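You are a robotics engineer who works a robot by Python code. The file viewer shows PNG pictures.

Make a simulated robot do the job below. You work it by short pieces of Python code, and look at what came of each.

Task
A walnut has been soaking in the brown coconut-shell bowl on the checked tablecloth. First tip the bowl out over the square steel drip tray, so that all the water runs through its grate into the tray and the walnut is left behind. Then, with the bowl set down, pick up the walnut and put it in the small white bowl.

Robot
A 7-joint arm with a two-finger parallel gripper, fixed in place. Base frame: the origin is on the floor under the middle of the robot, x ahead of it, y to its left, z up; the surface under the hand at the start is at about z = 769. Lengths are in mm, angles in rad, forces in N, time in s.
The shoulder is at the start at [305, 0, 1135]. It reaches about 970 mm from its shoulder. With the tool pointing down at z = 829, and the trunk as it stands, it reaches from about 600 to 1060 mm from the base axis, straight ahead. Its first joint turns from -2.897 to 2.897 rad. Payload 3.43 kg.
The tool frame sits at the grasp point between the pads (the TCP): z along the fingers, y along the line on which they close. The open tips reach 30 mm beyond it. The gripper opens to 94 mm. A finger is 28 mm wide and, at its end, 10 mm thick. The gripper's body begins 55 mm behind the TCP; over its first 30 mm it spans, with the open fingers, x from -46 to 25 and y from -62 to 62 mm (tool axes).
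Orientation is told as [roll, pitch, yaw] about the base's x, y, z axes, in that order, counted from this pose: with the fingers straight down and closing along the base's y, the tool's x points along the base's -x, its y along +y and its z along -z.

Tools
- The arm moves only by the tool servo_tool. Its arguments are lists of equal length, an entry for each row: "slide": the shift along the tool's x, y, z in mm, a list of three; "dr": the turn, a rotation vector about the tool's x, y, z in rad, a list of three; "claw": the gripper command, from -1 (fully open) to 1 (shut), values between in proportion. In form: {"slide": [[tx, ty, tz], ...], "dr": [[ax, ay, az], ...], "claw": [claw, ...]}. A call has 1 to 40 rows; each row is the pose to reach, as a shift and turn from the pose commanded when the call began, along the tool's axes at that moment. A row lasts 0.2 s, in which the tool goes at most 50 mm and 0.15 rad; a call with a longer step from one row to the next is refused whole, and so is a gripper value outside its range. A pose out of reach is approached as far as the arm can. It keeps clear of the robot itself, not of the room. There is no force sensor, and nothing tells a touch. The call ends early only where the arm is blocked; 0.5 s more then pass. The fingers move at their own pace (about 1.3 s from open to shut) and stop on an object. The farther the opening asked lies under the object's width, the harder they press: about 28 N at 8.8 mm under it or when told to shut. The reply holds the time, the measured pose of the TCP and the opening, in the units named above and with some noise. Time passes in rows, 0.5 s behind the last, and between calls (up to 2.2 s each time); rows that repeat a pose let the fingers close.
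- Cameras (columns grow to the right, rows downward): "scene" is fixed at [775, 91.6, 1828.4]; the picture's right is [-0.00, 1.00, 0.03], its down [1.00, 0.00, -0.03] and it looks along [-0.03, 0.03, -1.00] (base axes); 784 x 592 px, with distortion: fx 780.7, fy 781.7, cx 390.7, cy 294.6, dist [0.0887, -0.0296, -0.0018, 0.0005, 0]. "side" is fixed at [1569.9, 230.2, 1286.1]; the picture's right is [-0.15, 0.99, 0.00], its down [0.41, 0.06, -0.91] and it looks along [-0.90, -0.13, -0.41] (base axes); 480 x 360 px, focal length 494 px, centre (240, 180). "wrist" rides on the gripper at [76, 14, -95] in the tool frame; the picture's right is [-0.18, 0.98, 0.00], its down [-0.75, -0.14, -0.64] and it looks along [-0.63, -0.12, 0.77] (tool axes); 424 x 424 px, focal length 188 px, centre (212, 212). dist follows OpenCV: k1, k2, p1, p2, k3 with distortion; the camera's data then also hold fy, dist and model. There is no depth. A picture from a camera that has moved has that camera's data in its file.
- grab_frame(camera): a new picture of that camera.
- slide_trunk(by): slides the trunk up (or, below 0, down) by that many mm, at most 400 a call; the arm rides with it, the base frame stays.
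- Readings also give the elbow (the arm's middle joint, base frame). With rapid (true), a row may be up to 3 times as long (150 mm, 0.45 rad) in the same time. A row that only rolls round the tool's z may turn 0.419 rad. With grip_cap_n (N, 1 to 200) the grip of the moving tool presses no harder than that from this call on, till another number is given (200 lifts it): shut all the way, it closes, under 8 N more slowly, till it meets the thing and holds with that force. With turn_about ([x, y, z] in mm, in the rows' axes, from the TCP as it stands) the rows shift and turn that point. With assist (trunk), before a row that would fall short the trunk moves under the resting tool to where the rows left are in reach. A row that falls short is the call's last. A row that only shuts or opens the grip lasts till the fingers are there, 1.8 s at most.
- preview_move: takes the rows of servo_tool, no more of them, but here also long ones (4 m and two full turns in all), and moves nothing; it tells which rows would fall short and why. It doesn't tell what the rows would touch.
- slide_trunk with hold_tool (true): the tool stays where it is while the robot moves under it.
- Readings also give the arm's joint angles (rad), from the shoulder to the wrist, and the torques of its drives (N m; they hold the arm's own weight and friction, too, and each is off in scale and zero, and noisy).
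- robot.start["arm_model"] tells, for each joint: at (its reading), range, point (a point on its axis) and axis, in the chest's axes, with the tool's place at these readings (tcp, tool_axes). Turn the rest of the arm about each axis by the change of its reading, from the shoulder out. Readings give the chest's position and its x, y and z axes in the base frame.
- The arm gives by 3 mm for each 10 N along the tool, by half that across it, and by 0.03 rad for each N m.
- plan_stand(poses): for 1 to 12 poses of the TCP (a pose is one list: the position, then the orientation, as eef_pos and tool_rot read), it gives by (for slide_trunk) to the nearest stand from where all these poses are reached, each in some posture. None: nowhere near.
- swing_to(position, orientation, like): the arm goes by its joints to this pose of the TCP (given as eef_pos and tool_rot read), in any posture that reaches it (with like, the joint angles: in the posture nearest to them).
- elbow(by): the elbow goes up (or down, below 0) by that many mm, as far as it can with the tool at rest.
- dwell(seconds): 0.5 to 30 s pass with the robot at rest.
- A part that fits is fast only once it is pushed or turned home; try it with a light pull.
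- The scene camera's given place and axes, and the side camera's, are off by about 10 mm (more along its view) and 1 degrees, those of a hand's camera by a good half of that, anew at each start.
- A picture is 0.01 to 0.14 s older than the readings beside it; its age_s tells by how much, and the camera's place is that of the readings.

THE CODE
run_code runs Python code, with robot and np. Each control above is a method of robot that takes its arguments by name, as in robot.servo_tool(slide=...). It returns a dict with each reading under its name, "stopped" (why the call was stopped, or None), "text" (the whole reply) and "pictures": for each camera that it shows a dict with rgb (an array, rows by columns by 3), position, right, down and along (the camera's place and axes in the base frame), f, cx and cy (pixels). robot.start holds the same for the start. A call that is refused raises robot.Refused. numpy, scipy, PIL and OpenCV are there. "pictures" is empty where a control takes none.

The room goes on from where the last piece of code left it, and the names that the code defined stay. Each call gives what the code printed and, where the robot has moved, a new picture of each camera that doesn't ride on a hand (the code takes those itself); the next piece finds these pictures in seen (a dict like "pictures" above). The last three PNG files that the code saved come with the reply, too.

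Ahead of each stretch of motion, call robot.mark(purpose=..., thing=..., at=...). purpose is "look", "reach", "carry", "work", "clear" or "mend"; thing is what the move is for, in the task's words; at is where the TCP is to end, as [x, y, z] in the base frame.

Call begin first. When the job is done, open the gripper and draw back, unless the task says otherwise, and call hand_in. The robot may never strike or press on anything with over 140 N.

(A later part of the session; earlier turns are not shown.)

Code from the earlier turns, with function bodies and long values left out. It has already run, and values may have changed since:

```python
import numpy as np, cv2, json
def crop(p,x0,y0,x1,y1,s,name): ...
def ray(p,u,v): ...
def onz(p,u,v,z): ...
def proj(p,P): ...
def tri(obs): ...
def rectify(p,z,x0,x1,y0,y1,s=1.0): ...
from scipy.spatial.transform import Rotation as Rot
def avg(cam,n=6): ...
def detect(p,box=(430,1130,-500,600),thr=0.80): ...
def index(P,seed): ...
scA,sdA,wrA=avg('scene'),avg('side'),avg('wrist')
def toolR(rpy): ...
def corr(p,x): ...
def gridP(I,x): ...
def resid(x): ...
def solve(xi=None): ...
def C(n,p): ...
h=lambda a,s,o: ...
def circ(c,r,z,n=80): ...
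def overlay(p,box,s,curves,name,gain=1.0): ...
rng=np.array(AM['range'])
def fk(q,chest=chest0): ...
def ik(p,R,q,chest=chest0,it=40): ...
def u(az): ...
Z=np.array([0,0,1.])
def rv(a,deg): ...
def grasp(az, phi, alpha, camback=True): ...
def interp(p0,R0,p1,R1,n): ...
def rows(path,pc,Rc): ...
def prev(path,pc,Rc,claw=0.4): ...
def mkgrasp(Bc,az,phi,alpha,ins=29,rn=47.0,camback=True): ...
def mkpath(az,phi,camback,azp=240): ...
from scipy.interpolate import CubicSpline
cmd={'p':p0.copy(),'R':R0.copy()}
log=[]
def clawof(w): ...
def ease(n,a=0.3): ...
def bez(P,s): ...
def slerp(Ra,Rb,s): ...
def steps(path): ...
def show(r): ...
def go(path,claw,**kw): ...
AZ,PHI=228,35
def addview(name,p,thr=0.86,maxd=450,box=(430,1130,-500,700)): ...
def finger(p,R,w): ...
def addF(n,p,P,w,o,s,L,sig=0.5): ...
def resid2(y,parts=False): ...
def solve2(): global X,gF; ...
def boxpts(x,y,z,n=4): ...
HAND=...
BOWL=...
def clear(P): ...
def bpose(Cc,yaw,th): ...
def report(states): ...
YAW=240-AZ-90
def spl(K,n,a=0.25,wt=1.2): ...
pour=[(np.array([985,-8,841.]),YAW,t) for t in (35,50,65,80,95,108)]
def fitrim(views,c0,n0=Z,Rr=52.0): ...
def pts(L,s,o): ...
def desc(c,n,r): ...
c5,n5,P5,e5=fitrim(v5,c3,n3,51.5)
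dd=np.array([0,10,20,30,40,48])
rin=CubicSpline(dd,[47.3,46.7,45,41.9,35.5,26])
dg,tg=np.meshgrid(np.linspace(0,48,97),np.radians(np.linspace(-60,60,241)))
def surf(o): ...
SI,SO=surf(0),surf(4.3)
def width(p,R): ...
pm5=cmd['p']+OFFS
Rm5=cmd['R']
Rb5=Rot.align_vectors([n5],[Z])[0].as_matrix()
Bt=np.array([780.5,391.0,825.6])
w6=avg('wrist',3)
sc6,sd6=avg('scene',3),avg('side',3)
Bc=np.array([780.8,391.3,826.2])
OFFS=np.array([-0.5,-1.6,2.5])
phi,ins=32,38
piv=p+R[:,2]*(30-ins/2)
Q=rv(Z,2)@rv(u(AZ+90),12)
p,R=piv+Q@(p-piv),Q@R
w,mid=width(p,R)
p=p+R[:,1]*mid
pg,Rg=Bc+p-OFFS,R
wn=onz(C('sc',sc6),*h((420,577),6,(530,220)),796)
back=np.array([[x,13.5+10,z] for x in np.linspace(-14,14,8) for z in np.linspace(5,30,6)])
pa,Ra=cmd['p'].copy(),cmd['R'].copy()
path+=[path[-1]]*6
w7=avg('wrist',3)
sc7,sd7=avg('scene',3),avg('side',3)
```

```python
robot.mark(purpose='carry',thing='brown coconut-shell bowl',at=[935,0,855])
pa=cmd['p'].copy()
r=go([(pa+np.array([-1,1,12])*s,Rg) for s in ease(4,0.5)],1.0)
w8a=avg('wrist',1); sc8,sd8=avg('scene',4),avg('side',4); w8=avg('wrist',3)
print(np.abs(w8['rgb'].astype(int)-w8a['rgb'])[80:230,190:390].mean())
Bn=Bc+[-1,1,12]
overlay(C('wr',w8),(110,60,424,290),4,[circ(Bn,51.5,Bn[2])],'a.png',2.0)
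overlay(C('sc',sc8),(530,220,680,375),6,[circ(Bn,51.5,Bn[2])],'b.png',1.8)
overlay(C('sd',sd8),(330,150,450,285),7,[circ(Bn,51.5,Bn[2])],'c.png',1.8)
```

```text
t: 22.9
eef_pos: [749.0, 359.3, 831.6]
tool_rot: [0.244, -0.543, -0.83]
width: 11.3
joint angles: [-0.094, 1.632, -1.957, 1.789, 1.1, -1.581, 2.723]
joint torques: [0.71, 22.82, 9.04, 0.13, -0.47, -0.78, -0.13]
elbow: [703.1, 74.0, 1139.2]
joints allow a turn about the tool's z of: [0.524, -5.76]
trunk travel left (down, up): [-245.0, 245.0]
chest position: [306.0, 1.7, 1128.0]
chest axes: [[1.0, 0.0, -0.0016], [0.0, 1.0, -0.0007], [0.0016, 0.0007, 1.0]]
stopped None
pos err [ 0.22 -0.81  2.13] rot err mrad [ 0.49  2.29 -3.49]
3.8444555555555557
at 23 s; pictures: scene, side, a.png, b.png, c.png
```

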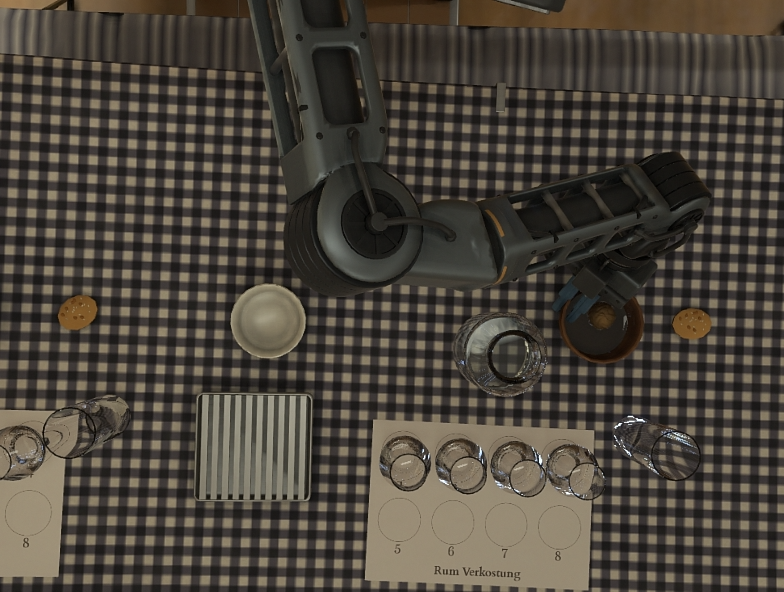

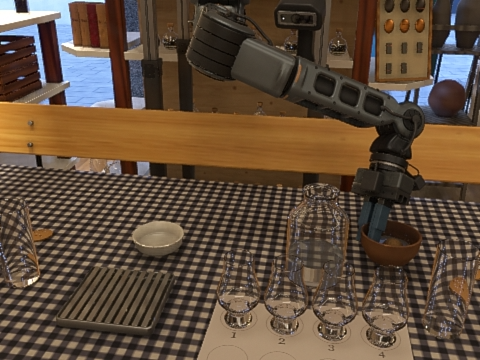

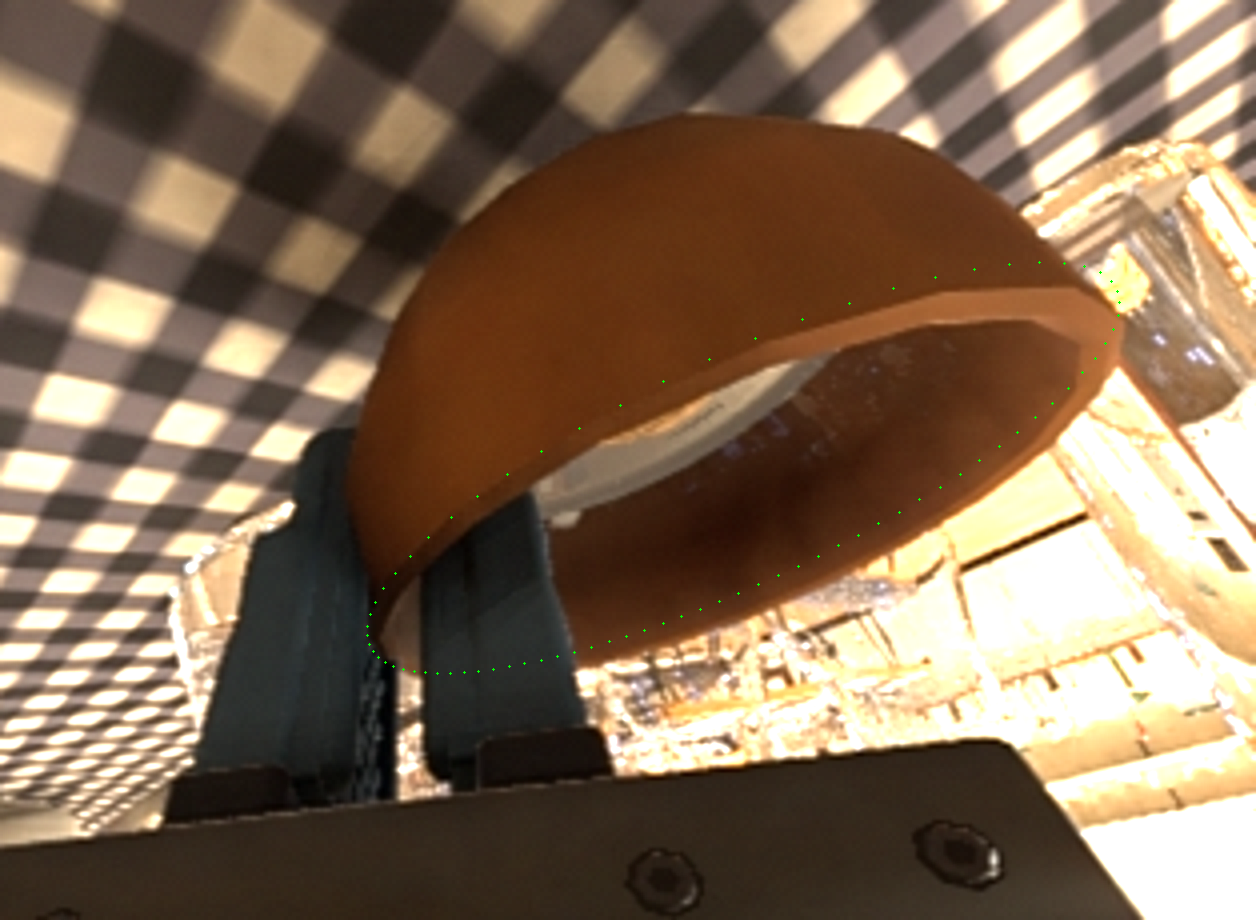

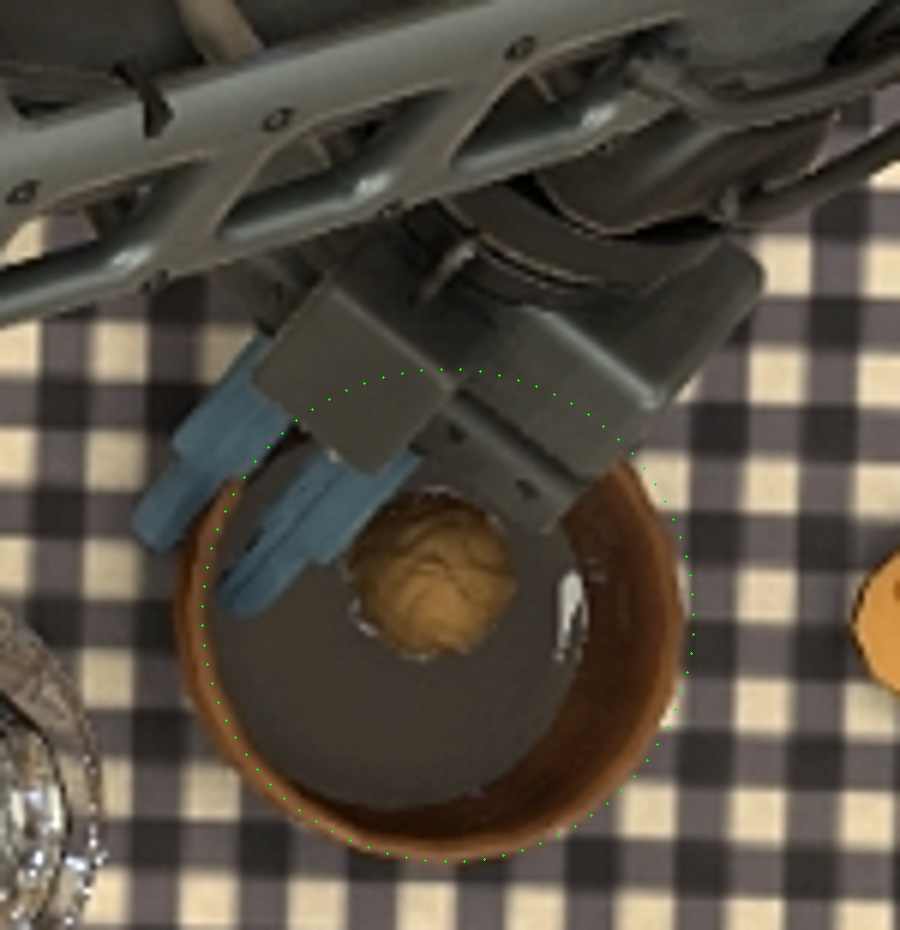

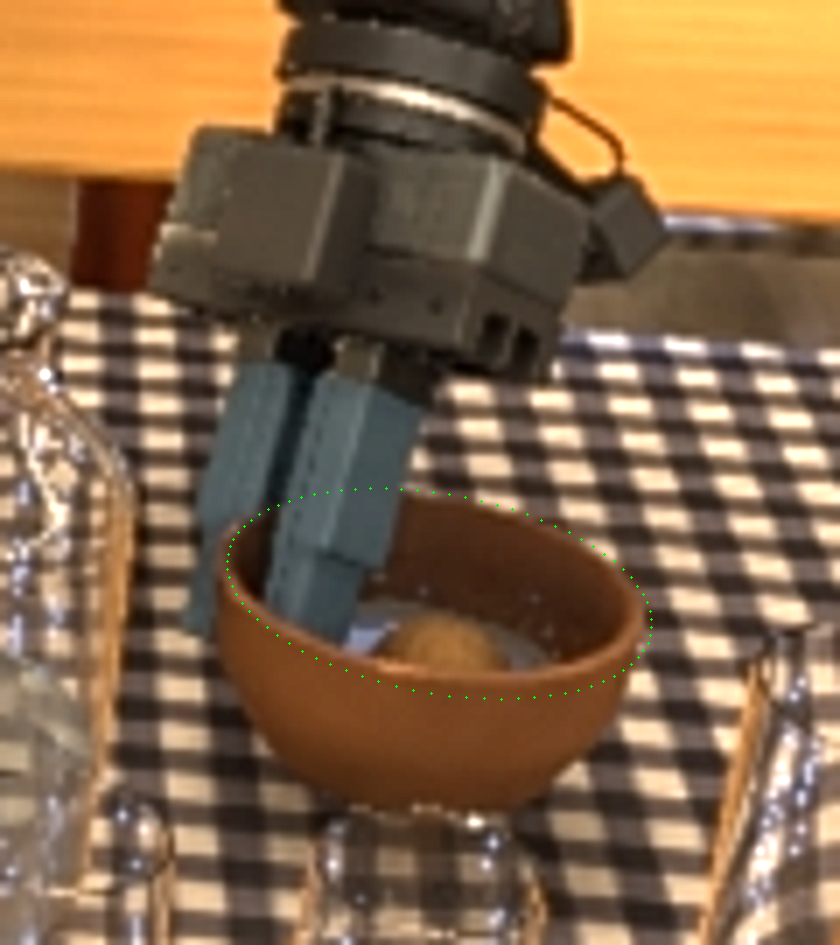

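```python
v8=[(C('wr',w8),pts([(372,625),(400,585),(470,515),(600,430),(750,355),(935,293),(1080,288),(1122,320),(1118,370),(1050,452),(940,522),(780,603),(660,646),(590,665)],4,(110,60)),1.5),
    (C('sc',sc8),pts([(195,600),(212,700),(280,792),(360,845),(450,862),(540,840),(620,780),(665,700),(682,620),(668,530),(625,460)],6,(530,220)),0.7),
    (C('sd',sd8),pts([(218,555),(250,610),(330,655),(440,681),(540,684),(610,662),(643,618),(610,560),(520,515),(420,495)],7,(330,150)),0.7)]
c8,n8,P8,e8=fitrim(v8,Bn,Z,51.5); print(e8); desc(c8,n8,log[-1])
OFFS=np.array([0,-1.2,2.3])
pmm=cmd['p']+OFFS
Rb8=Rot.align_vectors([n8],[Z])[0].as_matrix()
relp=Rb8.T@(pmm-c8); relR=Rb8.T@cmd['R']      # hand relative to an upright bowl, at the original heading
def bpose(Cc,yaw,th):
    Rb=rv(np.cross(Z,u(AZ+90+yaw)),th+1e-9)@rv(Z,yaw+1e-9); return np.array(Cc)+Rb@relp-OFFS,Rb@relR,Rb
K=np.array([[*c8,0,0],[774,390,858,0,0],[742,382,882,0,0],[692,322,898,0,0],[676,235,905,-2,0],[700,125,908,-12,0],[785,25,910,-33,0],[885,-30,903,-56,7],[945,-38,882,-71,18],[972,-28,860,YAW,27]])
st=spl(K,30); report(st)
path=[bpose(*s)[:2] for s in st]; print(steps(path))
allp=np.vstack([p+HAND@R.T for p,R in path]); print('xmin below 970',allp[allp[:,2]<970,0].min())
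for az in (240,246):
  for t in (80,90,100,108):
    print(az,t); report([(np.array([985,-8,840.]),az-AZ-90,t)])
print(prev(path+[bpose(*s)[:2] for s in pour],cmd['p'],cmd['R'],1.0)['text'])
overlay(C('sd',sd8),(330,150,450,285),7,[P8[::8],c8+BOWL@Rb8.T],'c.png',1.8)
overlay(C('wr',w8),(110,60,424,290),4,[P8[::6],c8+BOWL@Rb8.T],'a.png',2.0)
```

```text
1.1445702469017824
c [780.06 390.48 840.66] tilt 2.2 toward az 169.0 lowest 781.9 | in tool: c [-2.93 44.79  2.07] n [-0.49  0.19 -0.85]
    inner tip +x r 30.3 depth 39.1
    inner tip -x r 40.5 depth 25.3
    inner pad +x r 38.7 depth 18.2
    inner pad -x r 40.5 depth 4.4
    outer tip +x r 45.4 depth 41.9
    outer tip -x r 53.5 depth 28.2
    outer tip c r 48.0 depth 35.1
    outer pad c r 48.8 depth 13.4
hand {'carafe': 35, 'neck': 58, 'tallL': 144, 'tallR': 125, 'glen1': 38, 'glen2': 88, 'white': 52, 'tray': 34, 'xmin': 467, 'table': 26}
bowl {'carafe': 27, 'neck': 50, 'tallL': 118, 'tallR': 80, 'glen1': 85, 'glen2': 160, 'white': 46, 'tray': 16, 'xmin': 624, 'table': 15}
(np.float64(32.099083418236916), 0.1389304851879761)
xmin below 970 513.141044524094
240 80
hand {'carafe': 168, 'neck': 191, 'tallL': 82, 'tallR': 362, 'glen1': 49, 'glen2': 124, 'white': 39, 'tray': 26, 'xmin': 763, 'table': 39}
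bowl {'carafe': 203, 'neck': 226, 'tallL': 198, 'tallR': 377, 'glen1': 64, 'glen2': 137, 'white': 115, 'tray': 5, 'xmin': 940, 'table': 20}
240 90
hand {'carafe': 174, 'neck': 197, 'tallL': 62, 'tallR': 361, 'glen1': 48, 'glen2': 123, 'white': 25, 'tray': 31, 'xmin': 752, 'table': 44}
bowl {'carafe': 203, 'neck': 226, 'tallL': 205, 'tallR': 377, 'glen1': 64, 'glen2': 137, 'white': 117, 'tray': 5, 'xmin': 940, 'table': 20}
240 100
hand {'carafe': 180, 'neck': 203, 'tallL': 53, 'tallR': 362, 'glen1': 48, 'glen2': 123, 'white': 13, 'tray': 29, 'xmin': 744, 'table': 44}
bowl {'carafe': 203, 'neck': 226, 'tallL': 198, 'tallR': 377, 'glen1': 64, 'glen2': 137, 'white': 118, 'tray': 6, 'xmin': 940, 'table': 21}
240 108
hand {'carafe': 182, 'neck': 205, 'tallL': 50, 'tallR': 363, 'glen1': 50, 'glen2': 125, 'white': 3, 'tray': 15, 'xmin': 741, 'table': 30}
bowl {'carafe': 203, 'neck': 226, 'tallL': 192, 'tallR': 378, 'glen1': 64, 'glen2': 138, 'white': 119, 'tray': 8, 'xmin': 939, 'table': 23}
246 80
hand {'carafe': 177, 'neck': 200, 'tallL': 65, 'tallR': 365, 'glen1': 53, 'glen2': 128, 'white': 39, 'tray': 26, 'xmin': 774, 'table': 39}
bowl {'carafe': 203, 'neck': 226, 'tallL': 201, 'tallR': 375, 'glen1': 63, 'glen2': 135, 'white': 111, 'tray': 5, 'xmin': 937, 'table': 20}
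246 90
hand {'carafe': 181, 'neck': 204, 'tallL': 45, 'tallR': 365, 'glen1': 52, 'glen2': 127, 'white': 25, 'tray': 31, 'xmin': 765, 'table': 44}
bowl {'carafe': 203, 'neck': 226, 'tallL': 209, 'tallR': 375, 'glen1': 62, 'glen2': 135, 'white': 113, 'tray': 5, 'xmin': 938, 'table': 20}
246 100
hand {'carafe': 181, 'neck': 204, 'tallL': 30, 'tallR': 365, 'glen1': 53, 'glen2': 128, 'white': 13, 'tray': 29, 'xmin': 758, 'table': 44}
bowl {'carafe': 203, 'neck': 226, 'tallL': 201, 'tallR': 375, 'glen1': 63, 'glen2': 135, 'white': 114, 'tray': 6, 'xmin': 937, 'table': 21}
246 108
hand {'carafe': 182, 'neck': 205, 'tallL': 26, 'tallR': 366, 'glen1': 54, 'glen2': 129, 'white': 3, 'tray': 15, 'xmin': 755, 'table': 30}
bowl {'carafe': 203, 'neck': 226, 'tallL': 194, 'tallR': 376, 'glen1': 63, 'glen2': 136, 'white': 115, 'tray': 8, 'xmin': 937, 'table': 23}
every row is in reach
at 23 s; pictures: scene, side, c.png, a.png
```

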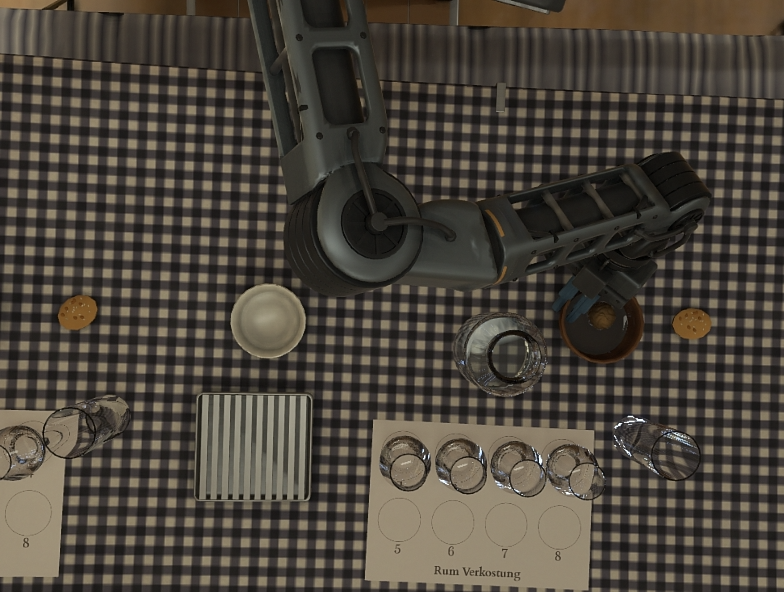

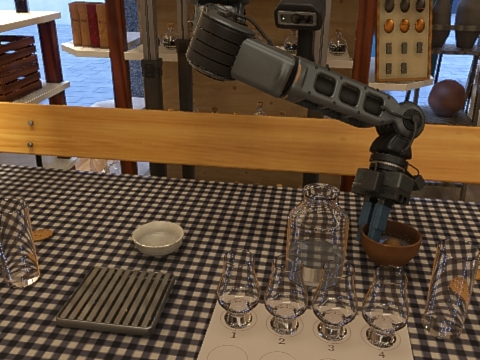

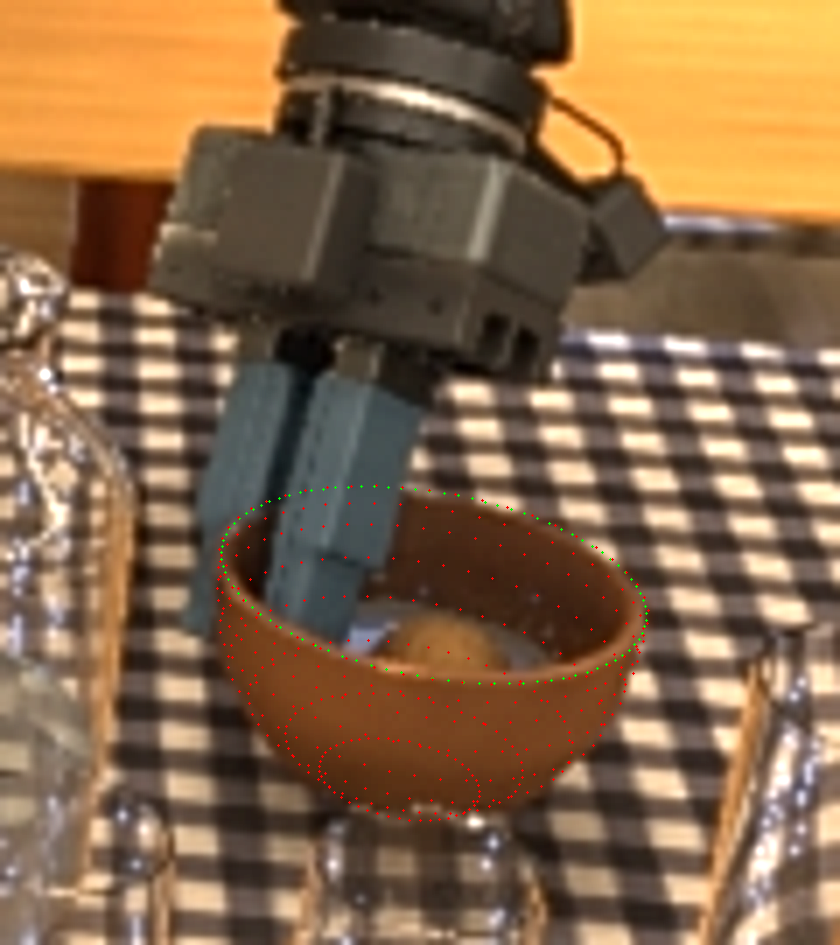

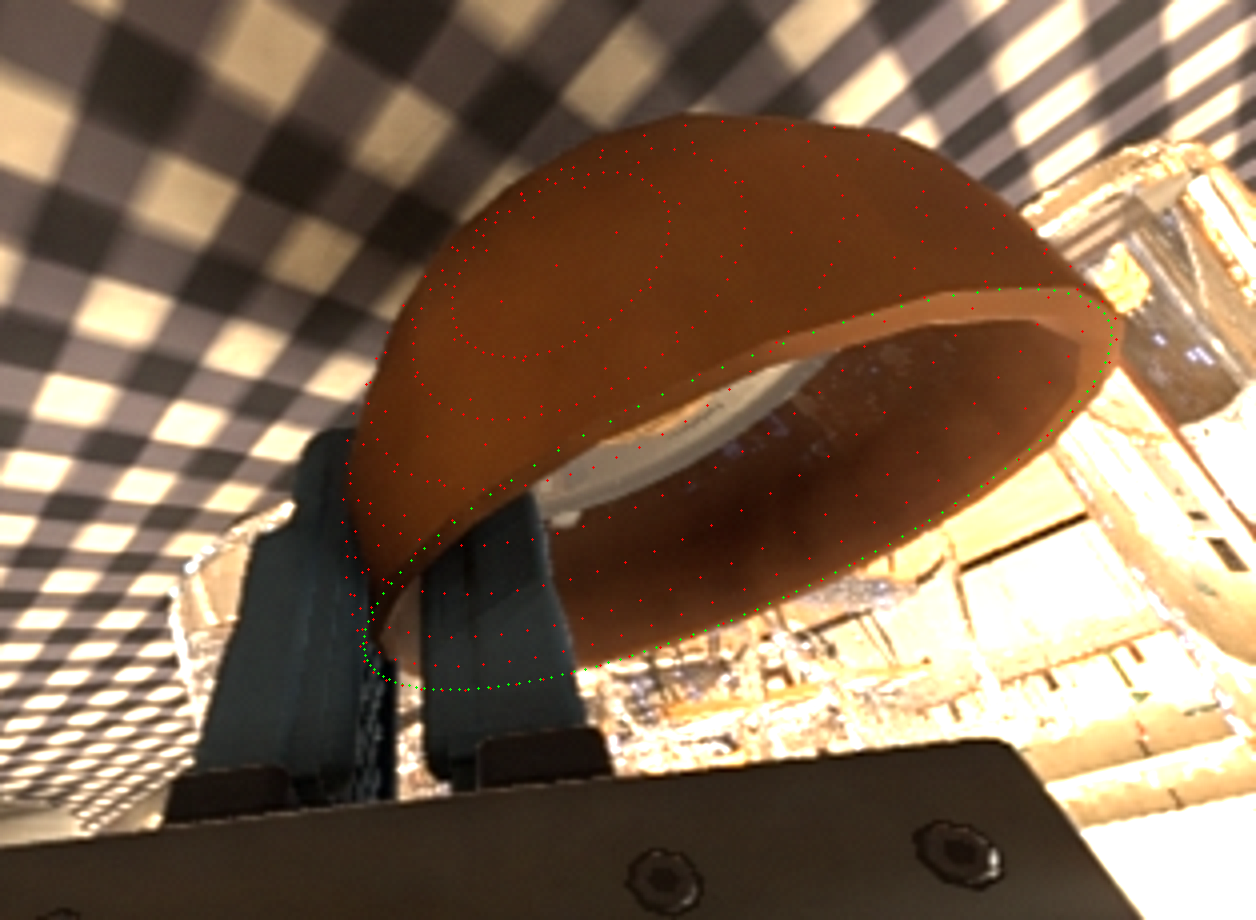

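```python
path=[]
for i,s in enumerate(st):
    p,R,Rb=bpose(*s); Q=slerp(Rb8,np.eye(3),min(1,(i+1)/6)); c=np.array(s[0])-OFFS
    path.append((c+Q@(p-c),Q@R))
print(steps(path))
robot.mark(purpose='carry',thing='brown coconut-shell bowl',at=(path[-1][0]+OFFS).round(1).tolist())
r=go(path,1.0)
w9=avg('wrist',3); sc9,sd9=avg('scene',3),avg('side',3)
def bowlpts(state):
    Rb=bpose(*state)[2]; return np.array(state[0])+circ([0,0],51.5,0)@Rb.T, np.array(state[0])+BOWL@Rb.T
rimP,bodyP=bowlpts(st[-1])
overlay(C('wr',w9),(0,0,424,290),3,[rimP],'a.png',1.6)
overlay(C('sc',sc9),(170,360,380,560),5,[rimP],'b.png',1.8)
overlay(C('sd',sd9),(40,150,260,350),5,[rimP],'c.png',1.8)
```

```text
(np.float64(32.099083418236916), 0.13893048518797615)
t: 29.9
eef_pos: [935.1, -0.5, 854.6]
tool_rot: [0.187, -0.047, -2.164]
width: 11.2
joint angles: [0.665, 1.438, -1.599, 1.513, 1.246, -1.557, 3.018]
joint torques: [0.6, 23.85, 9.85, 1.75, -0.39, -0.23, -0.19]
elbow: [644.0, -217.5, 1073.8]
joints allow a turn about the tool's z of: [0.0, -5.934]
trunk travel left (down, up): [-245.0, 245.0]
chest position: [307.6, -0.7, 1129.2]
chest axes: [[1.0, 0.0, -0.0018], [0.0, 1.0, 0.0001], [0.0018, -0.0001, 1.0]]
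stopped None
pos err [-1.18 -0.95  2.88] rot err mrad [-5.15 -2.07  1.13]
at 31 s; pictures: scene, side, a.png, b.png, c.png
```

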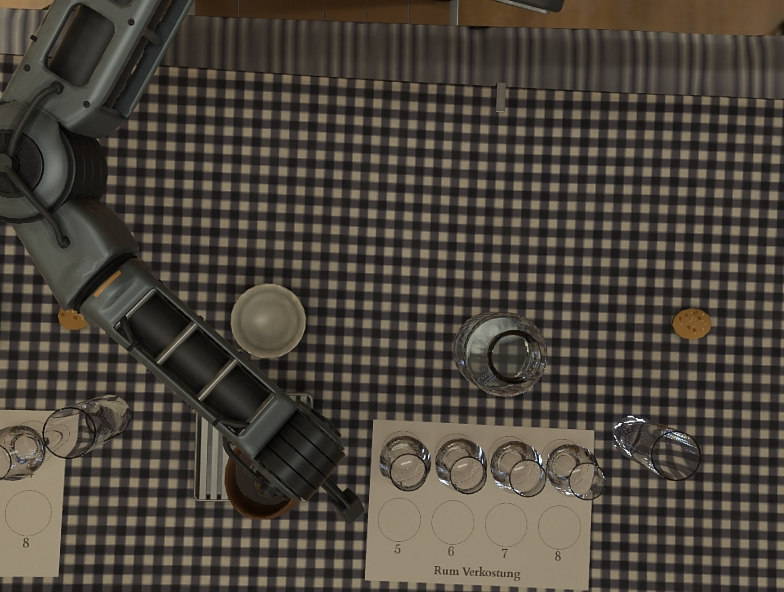

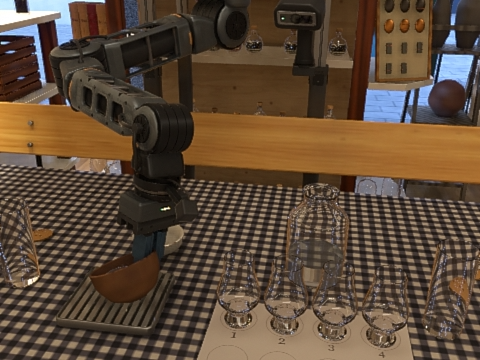

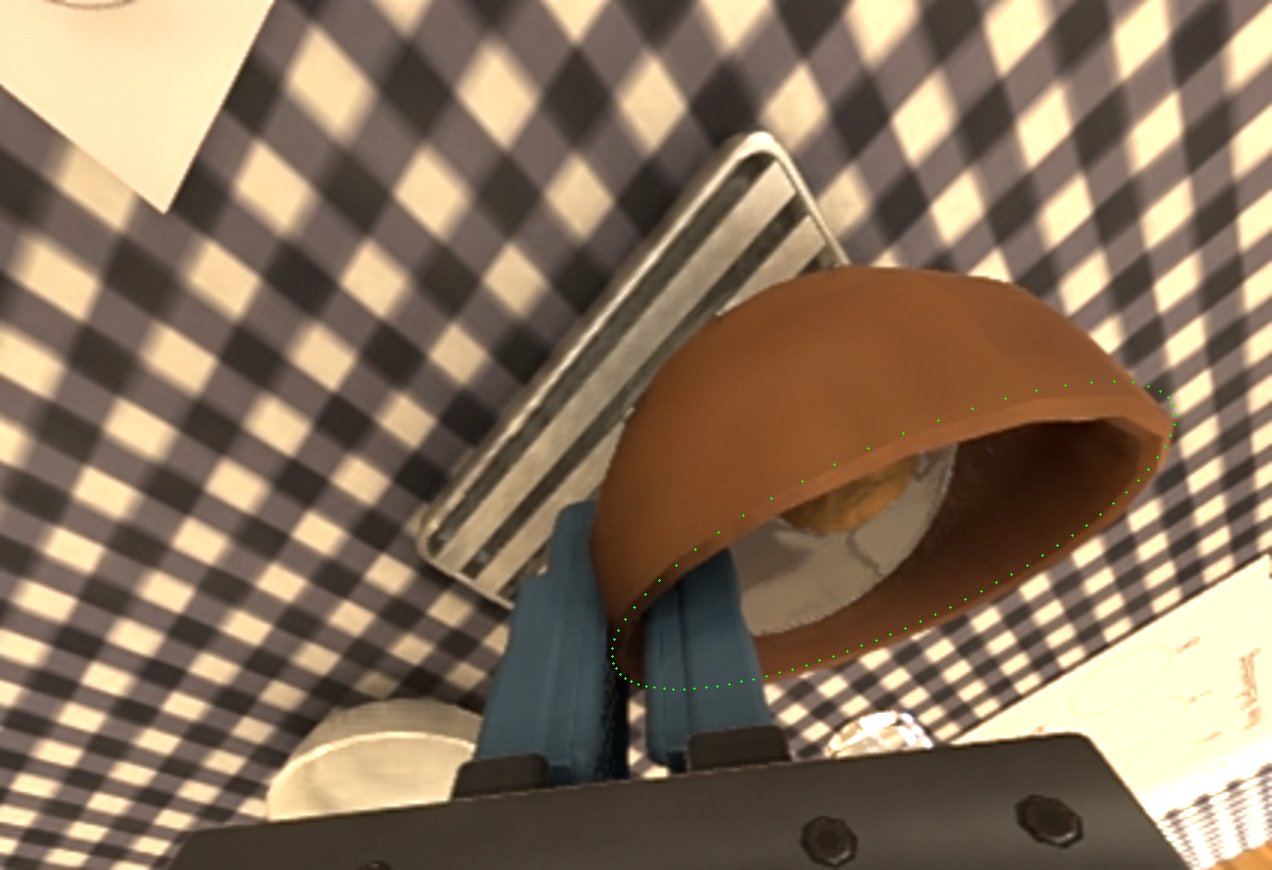

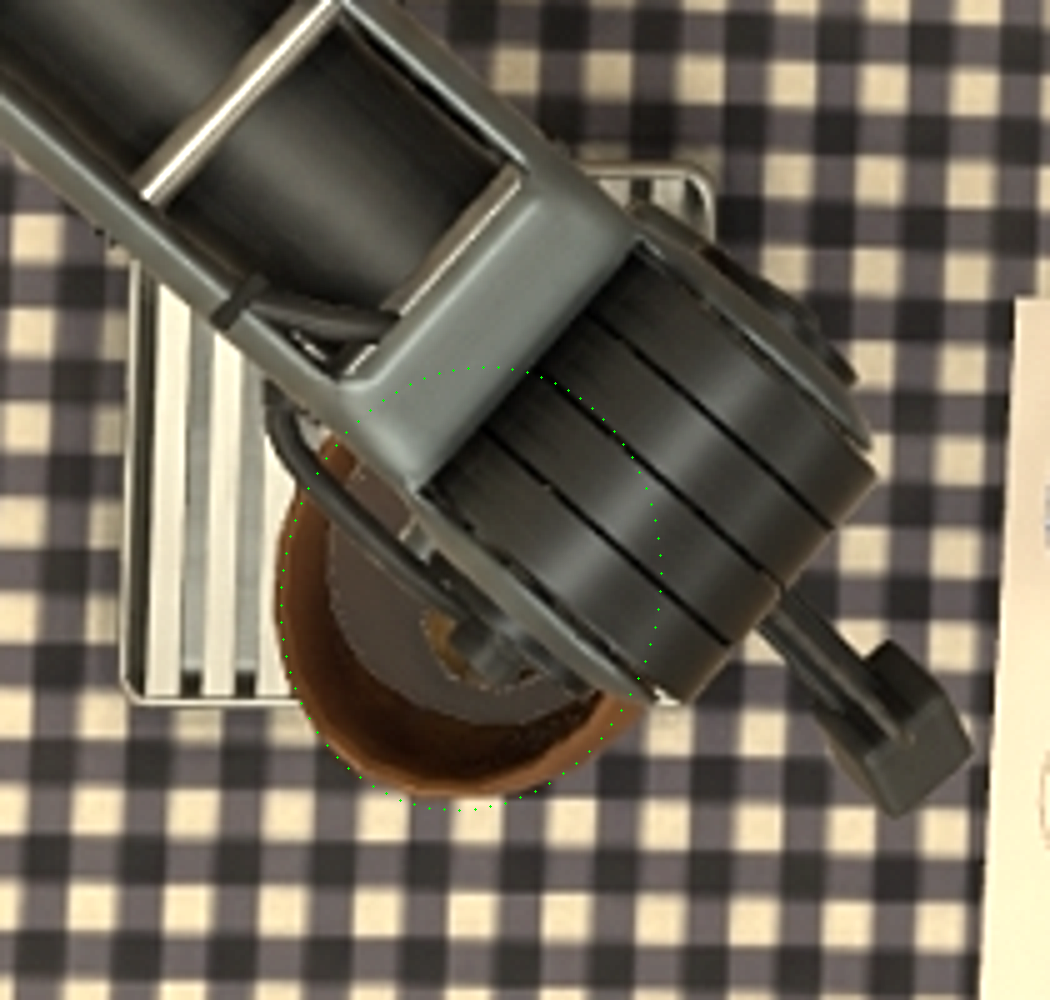

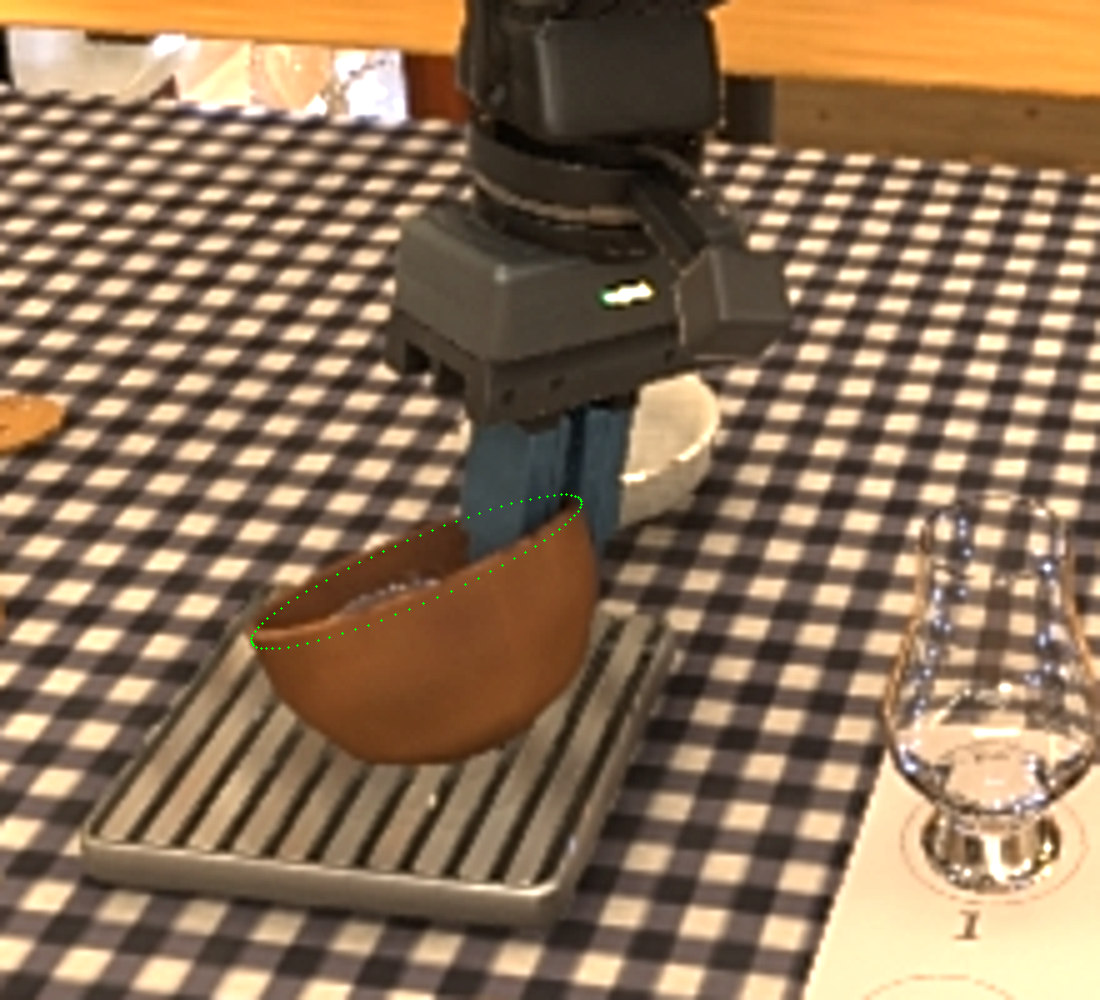

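```python
addview('wr',w9); solve2()
scC,sdC,wrC,w9C=C('sc',scA),C('sd',sdA),C('wr',wrA),C('wr',w9)
for a,b,w in [((100,962),(100,575),(600,651)),((562,962),(945,668),(735,635)),((572,535),(1172,172),(725,516)),((108,533),(430,102),(565,542))]:
    print('tray',tri([(scC,*h(a,4,(170,260))),(sdC,*h(b,9,(45,255))),(wrC,*h(w,3,(0,0)))])[0])
def rect(z,x0=879,x1=1020,y0=-125,y1=26):
    return np.array([[x,y,z] for x in np.linspace(x0,x1,50) for y in (y0,y1)]+[[x,y,z] for y in np.linspace(y0,y1,50) for x in (x0,x1)])
overlay(w9C,(120,30,300,220),6,[rect(783),rect(767.6)],'a.png',1.2)
overlay(sdC,(45,255,185,345),9,[rect(783),rect(767.6)],'b.png',1.8)
qn=np.array(r['joint angles']); ch=np.array(r['chest position'])
def family(p,R,q):
    q,e=ik(p,R,q,ch); out=[]
    for sg in (1,-1):
        qq=q.copy()
        for _ in range(60):
            pp,RR,pt,ax=fk(qq,ch); J=np.vstack([np.cross(ax,pp-pt).T/300,ax.T]); nv=np.linalg.svd(J)[2][-1]
            nv*=np.sign(fk(qq+1e-3*nv,ch)[2][3][2]-pt[3][2])*sg
            q2=qq+0.03*nv
            if (q2<rng[:,0]-0.02).any() or (q2>rng[:,1]+0.02).any(): break
            qq,e=ik(p,R,q2,ch)
        out.append((fk(qq,ch)[2][3].round(),qq))
    return q,out
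q=qn.copy()
for t in (30,40,50,60,70,80,90,100,108):
    p,R,_=bpose([983,-10,842],YAW,t); q,o=family(p+OFFS,R,q); print(t,'minnorm elbow',fk(q,ch)[2][3].round(),q[6].round(2),'highest',o[0][0],o[0][1])
```

```text
72 median off [1.52 1.24 1.38] d pct [1.77 2.17 2.6 ]
[[14.1   5.82 29.24]
 [14.35 14.14 -0.48]
 [12.35 -0.96  4.19]]
[[-11.47  -5.49  13.77  -7.36  12.38 -19.48]
 [ -1.91   0.95   7.52  -0.74  10.19  -9.26]
 [  1.61  -0.25   6.72 -13.9   -1.63   3.39]
 [909.47  67.45 -27.67  24.49  24.44 768.07]]
[[ 0.96 -0.23  0.23 -1.77 -1.83 -1.26]
 [-1.52  0.21 -0.49 -0.98  2.59  0.74]
 [ 0.07  0.29  0.31  1.74 -1.6   0.47]]
[[-0.6 -0.5  0.   1.9  0.1 -1.2 -1.3 -1.3 -0.9 -0.4  0.6  1.5 -0.9  1.1  1.1  1.2  1.4 -1.2 -1.4 -0.6 -1.3 -2.  -0.2  1.6  2.2  4.5  0.5  0.5  2.3]
 [-0.4 -0.5 -1.5  0.4  0.4 -2.6 -1.2 -0.1 -0.  -0.8  0.6 -1.   0.5  1.3  0.4  1.1  0.8  1.2  2.3  1.1  0.9  1.5  0.3 -1.9 -1.3 -3.7 -2.  -1.7 -1.2]]
tray [1019.   -121.89  782.2 ]
tray [1019.94   24.62  784.07]
tray [880.58  25.4  783.12]
tray [ 880.91 -123.2   782.57]
30 minnorm elbow [ 647. -202. 1050.] 3.0 highest [ 647. -202. 1050.] [ 0.63  1.37 -1.56  1.46  1.19 -1.53  3.  ]
40 minnorm elbow [ 626. -226. 1029.] 3.0 highest [ 626. -227. 1030.] [ 0.72  1.31 -1.52  1.54  1.18 -1.41  3.  ]
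50 minnorm elbow [ 604. -248. 1015.] 2.99 highest [ 605. -250. 1021.] [ 0.8   1.29 -1.52  1.6   1.2  -1.25  3.  ]
60 minnorm elbow [ 582. -268. 1005.] 2.98 highest [ 585. -273. 1023.] [ 0.87  1.3  -1.58  1.65  1.25 -1.03  3.  ]
70 minnorm elbow [ 560. -283.  991.] 2.94 highest [ 572. -293. 1047.] [ 0.93  1.37 -1.71  1.68  1.36 -0.74  3.  ]
80 minnorm elbow [ 538. -290.  969.] 2.85 highest [ 604. -270. 1181.] [ 0.81  1.75 -2.2   1.69  2.3  -0.07  2.45]
90 minnorm elbow [ 516. -289.  939.] 2.7 highest [ 574. -303. 1113.] [ 0.93  1.57 -2.05  1.68  2.56 -0.08  2.03]
100 minnorm elbow [ 495. -276.  903.] 2.47 highest [ 544. -316. 1044.] [ 1.02  1.39 -1.94  1.65  2.85 -0.14  1.6 ]
108 minnorm elbow [ 480. -255.  869.] 2.24 highest [ 520. -312.  986.] [ 1.07  1.23 -1.84  1.62  2.86 -0.22  1.47]
at 31 s; pictures: a.png, b.png
```

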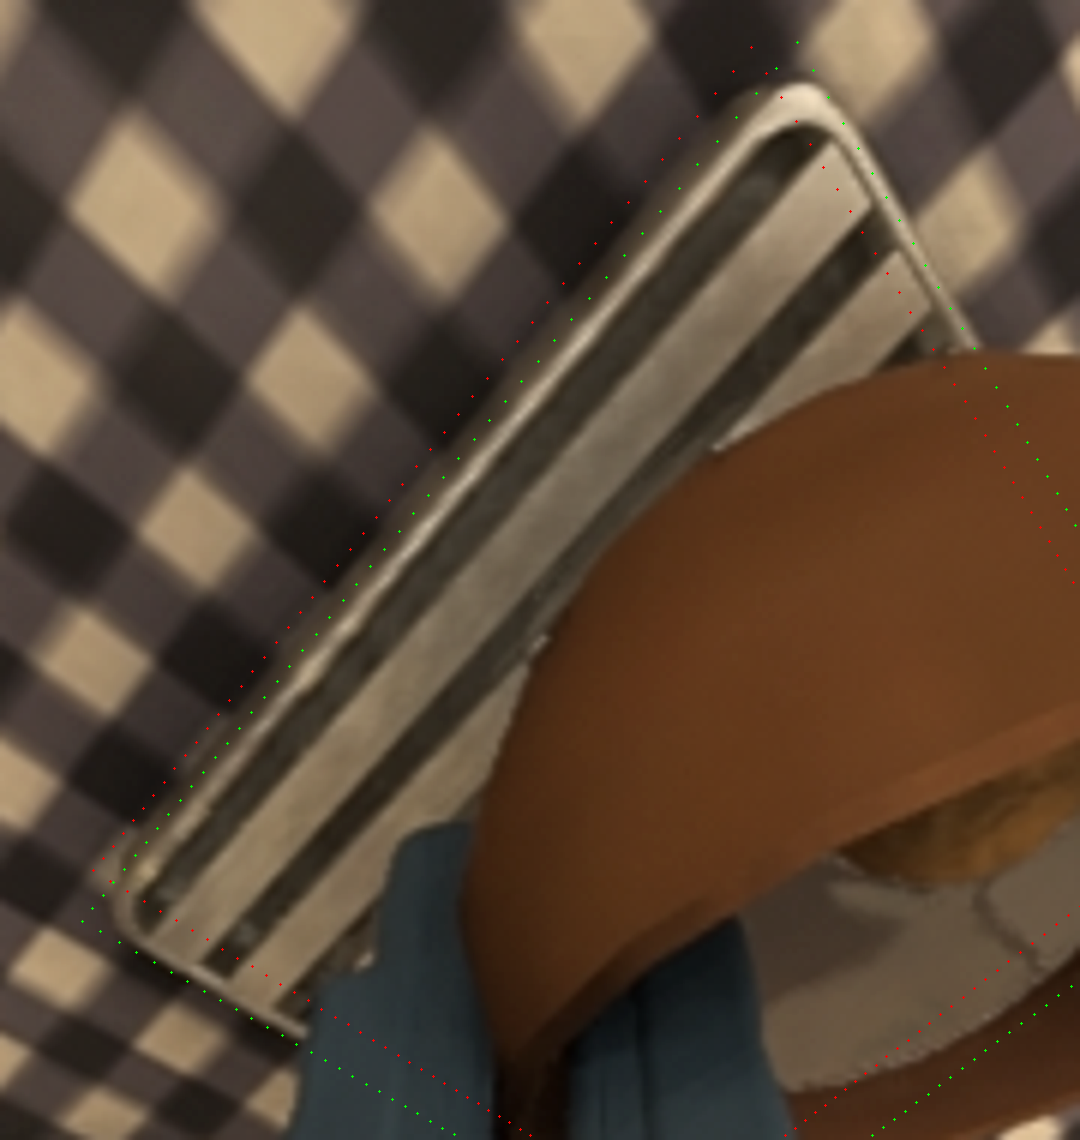

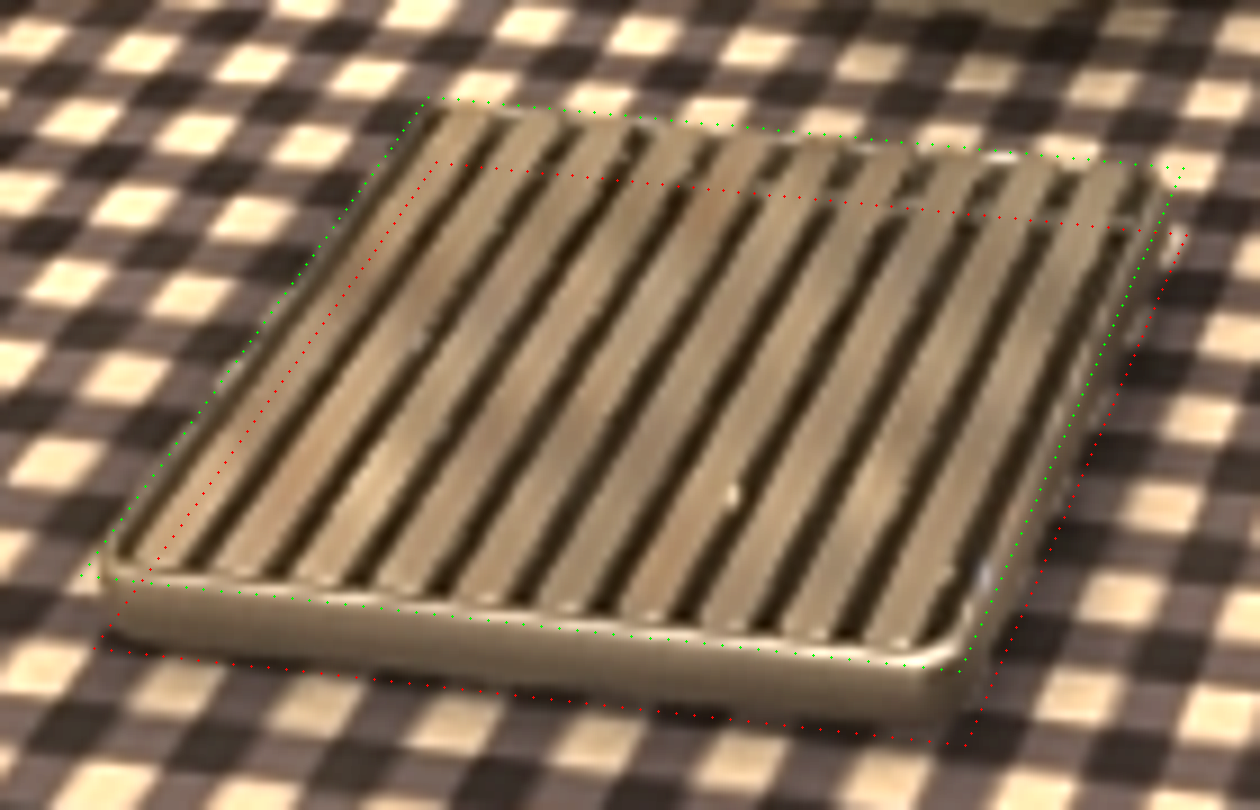

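```python
OFFS=np.array([-0.7,-1.0,2.6])
def zc(th,cl): return 783+cl-(BOWL@bpose([0,0,0],YAW,th)[2].T)[:,2].min()
def pstate(th):
    f=np.clip((th-27)/(80-27),0,1); f=f*f*(3-2*f)
    xy=np.array([972,-28])+f*np.array([13,19])
    cl=np.interp(th,[27,45,70,85,110],[16,9,6.5,5,5])
    return (np.r_[xy,zc(th,cl)],YAW,th)
st=[pstate(27+45*s) for s in ease(21,0.15)]; report(st)
path=[bpose(*s)[:2] for s in st]; print(steps(path),path[0][0]-cmd['p'])
t=prev(path+[bpose(*pstate(t))[:2] for t in (80,90,100,108)],cmd['p'],cmd['R'],1.0)['text']; print(t)
def look(state,tag=''):
    global wL,scL,sdL
    wL=avg('wrist',1); sdL=avg('side',2); scL=avg('scene',2)
    rimP,bodyP=bowlpts(state)
    overlay(C('wr',wL),(0,0,424,290),3,[rimP[::2]],'a.png',1.6)
    overlay(C('sc',scL),(170,360,380,560),5,[],'b.png',1.8)
    overlay(C('sd',sdL),(20,170,240,350),5,[rimP[::2]],'c.png',1.8)
if t.startswith('every row'):
    robot.mark(purpose='work',thing='brown coconut-shell bowl (tip it out over the drip tray)',at=(path[-1][0]+OFFS).round(1).tolist())
    r=go(path,1.0); look(st[-1])
```

```text
hand {'carafe': 147, 'neck': 165, 'tallL': 98, 'tallR': 319, 'glen1': 38, 'glen2': 88, 'white': 52, 'tray': 22, 'xmin': 774, 'table': 37}
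bowl {'carafe': 205, 'neck': 228, 'tallL': 141, 'tallR': 380, 'glen1': 66, 'glen2': 140, 'white': 95, 'tray': 6, 'xmin': 921, 'table': 21}
(np.float64(2.038556159725576), 0.04399989710910102) [ 0.71 -0.18 -0.64]
every row is in reach
t: 37.6
eef_pos: [949.3, 18.9, 841.4]
tool_rot: [0.116, 0.737, -2.188]
width: 11.0
joint angles: [0.941, 1.086, -1.419, 1.679, 1.196, -1.016, 2.869]
joint torques: [0.47, 20.63, 10.1, 5.27, 0.17, 0.75, -0.19]
elbow: [547.9, -263.8, 948.9]
joints allow a turn about the tool's z of: [0.175, -5.934]
trunk travel left (down, up): [-245.0, 245.0]
chest position: [307.5, -0.9, 1128.9]
chest axes: [[1.0, 0.0, -0.0016], [0.0, 1.0, 0.0003], [0.0016, -0.0003, 1.0]]
stopped None
pos err [-1.15 -1.39  1.63] rot err mrad [-2.2   0.58  1.07]
at 38 s; pictures: scene, side, a.png, b.png, c.png
```

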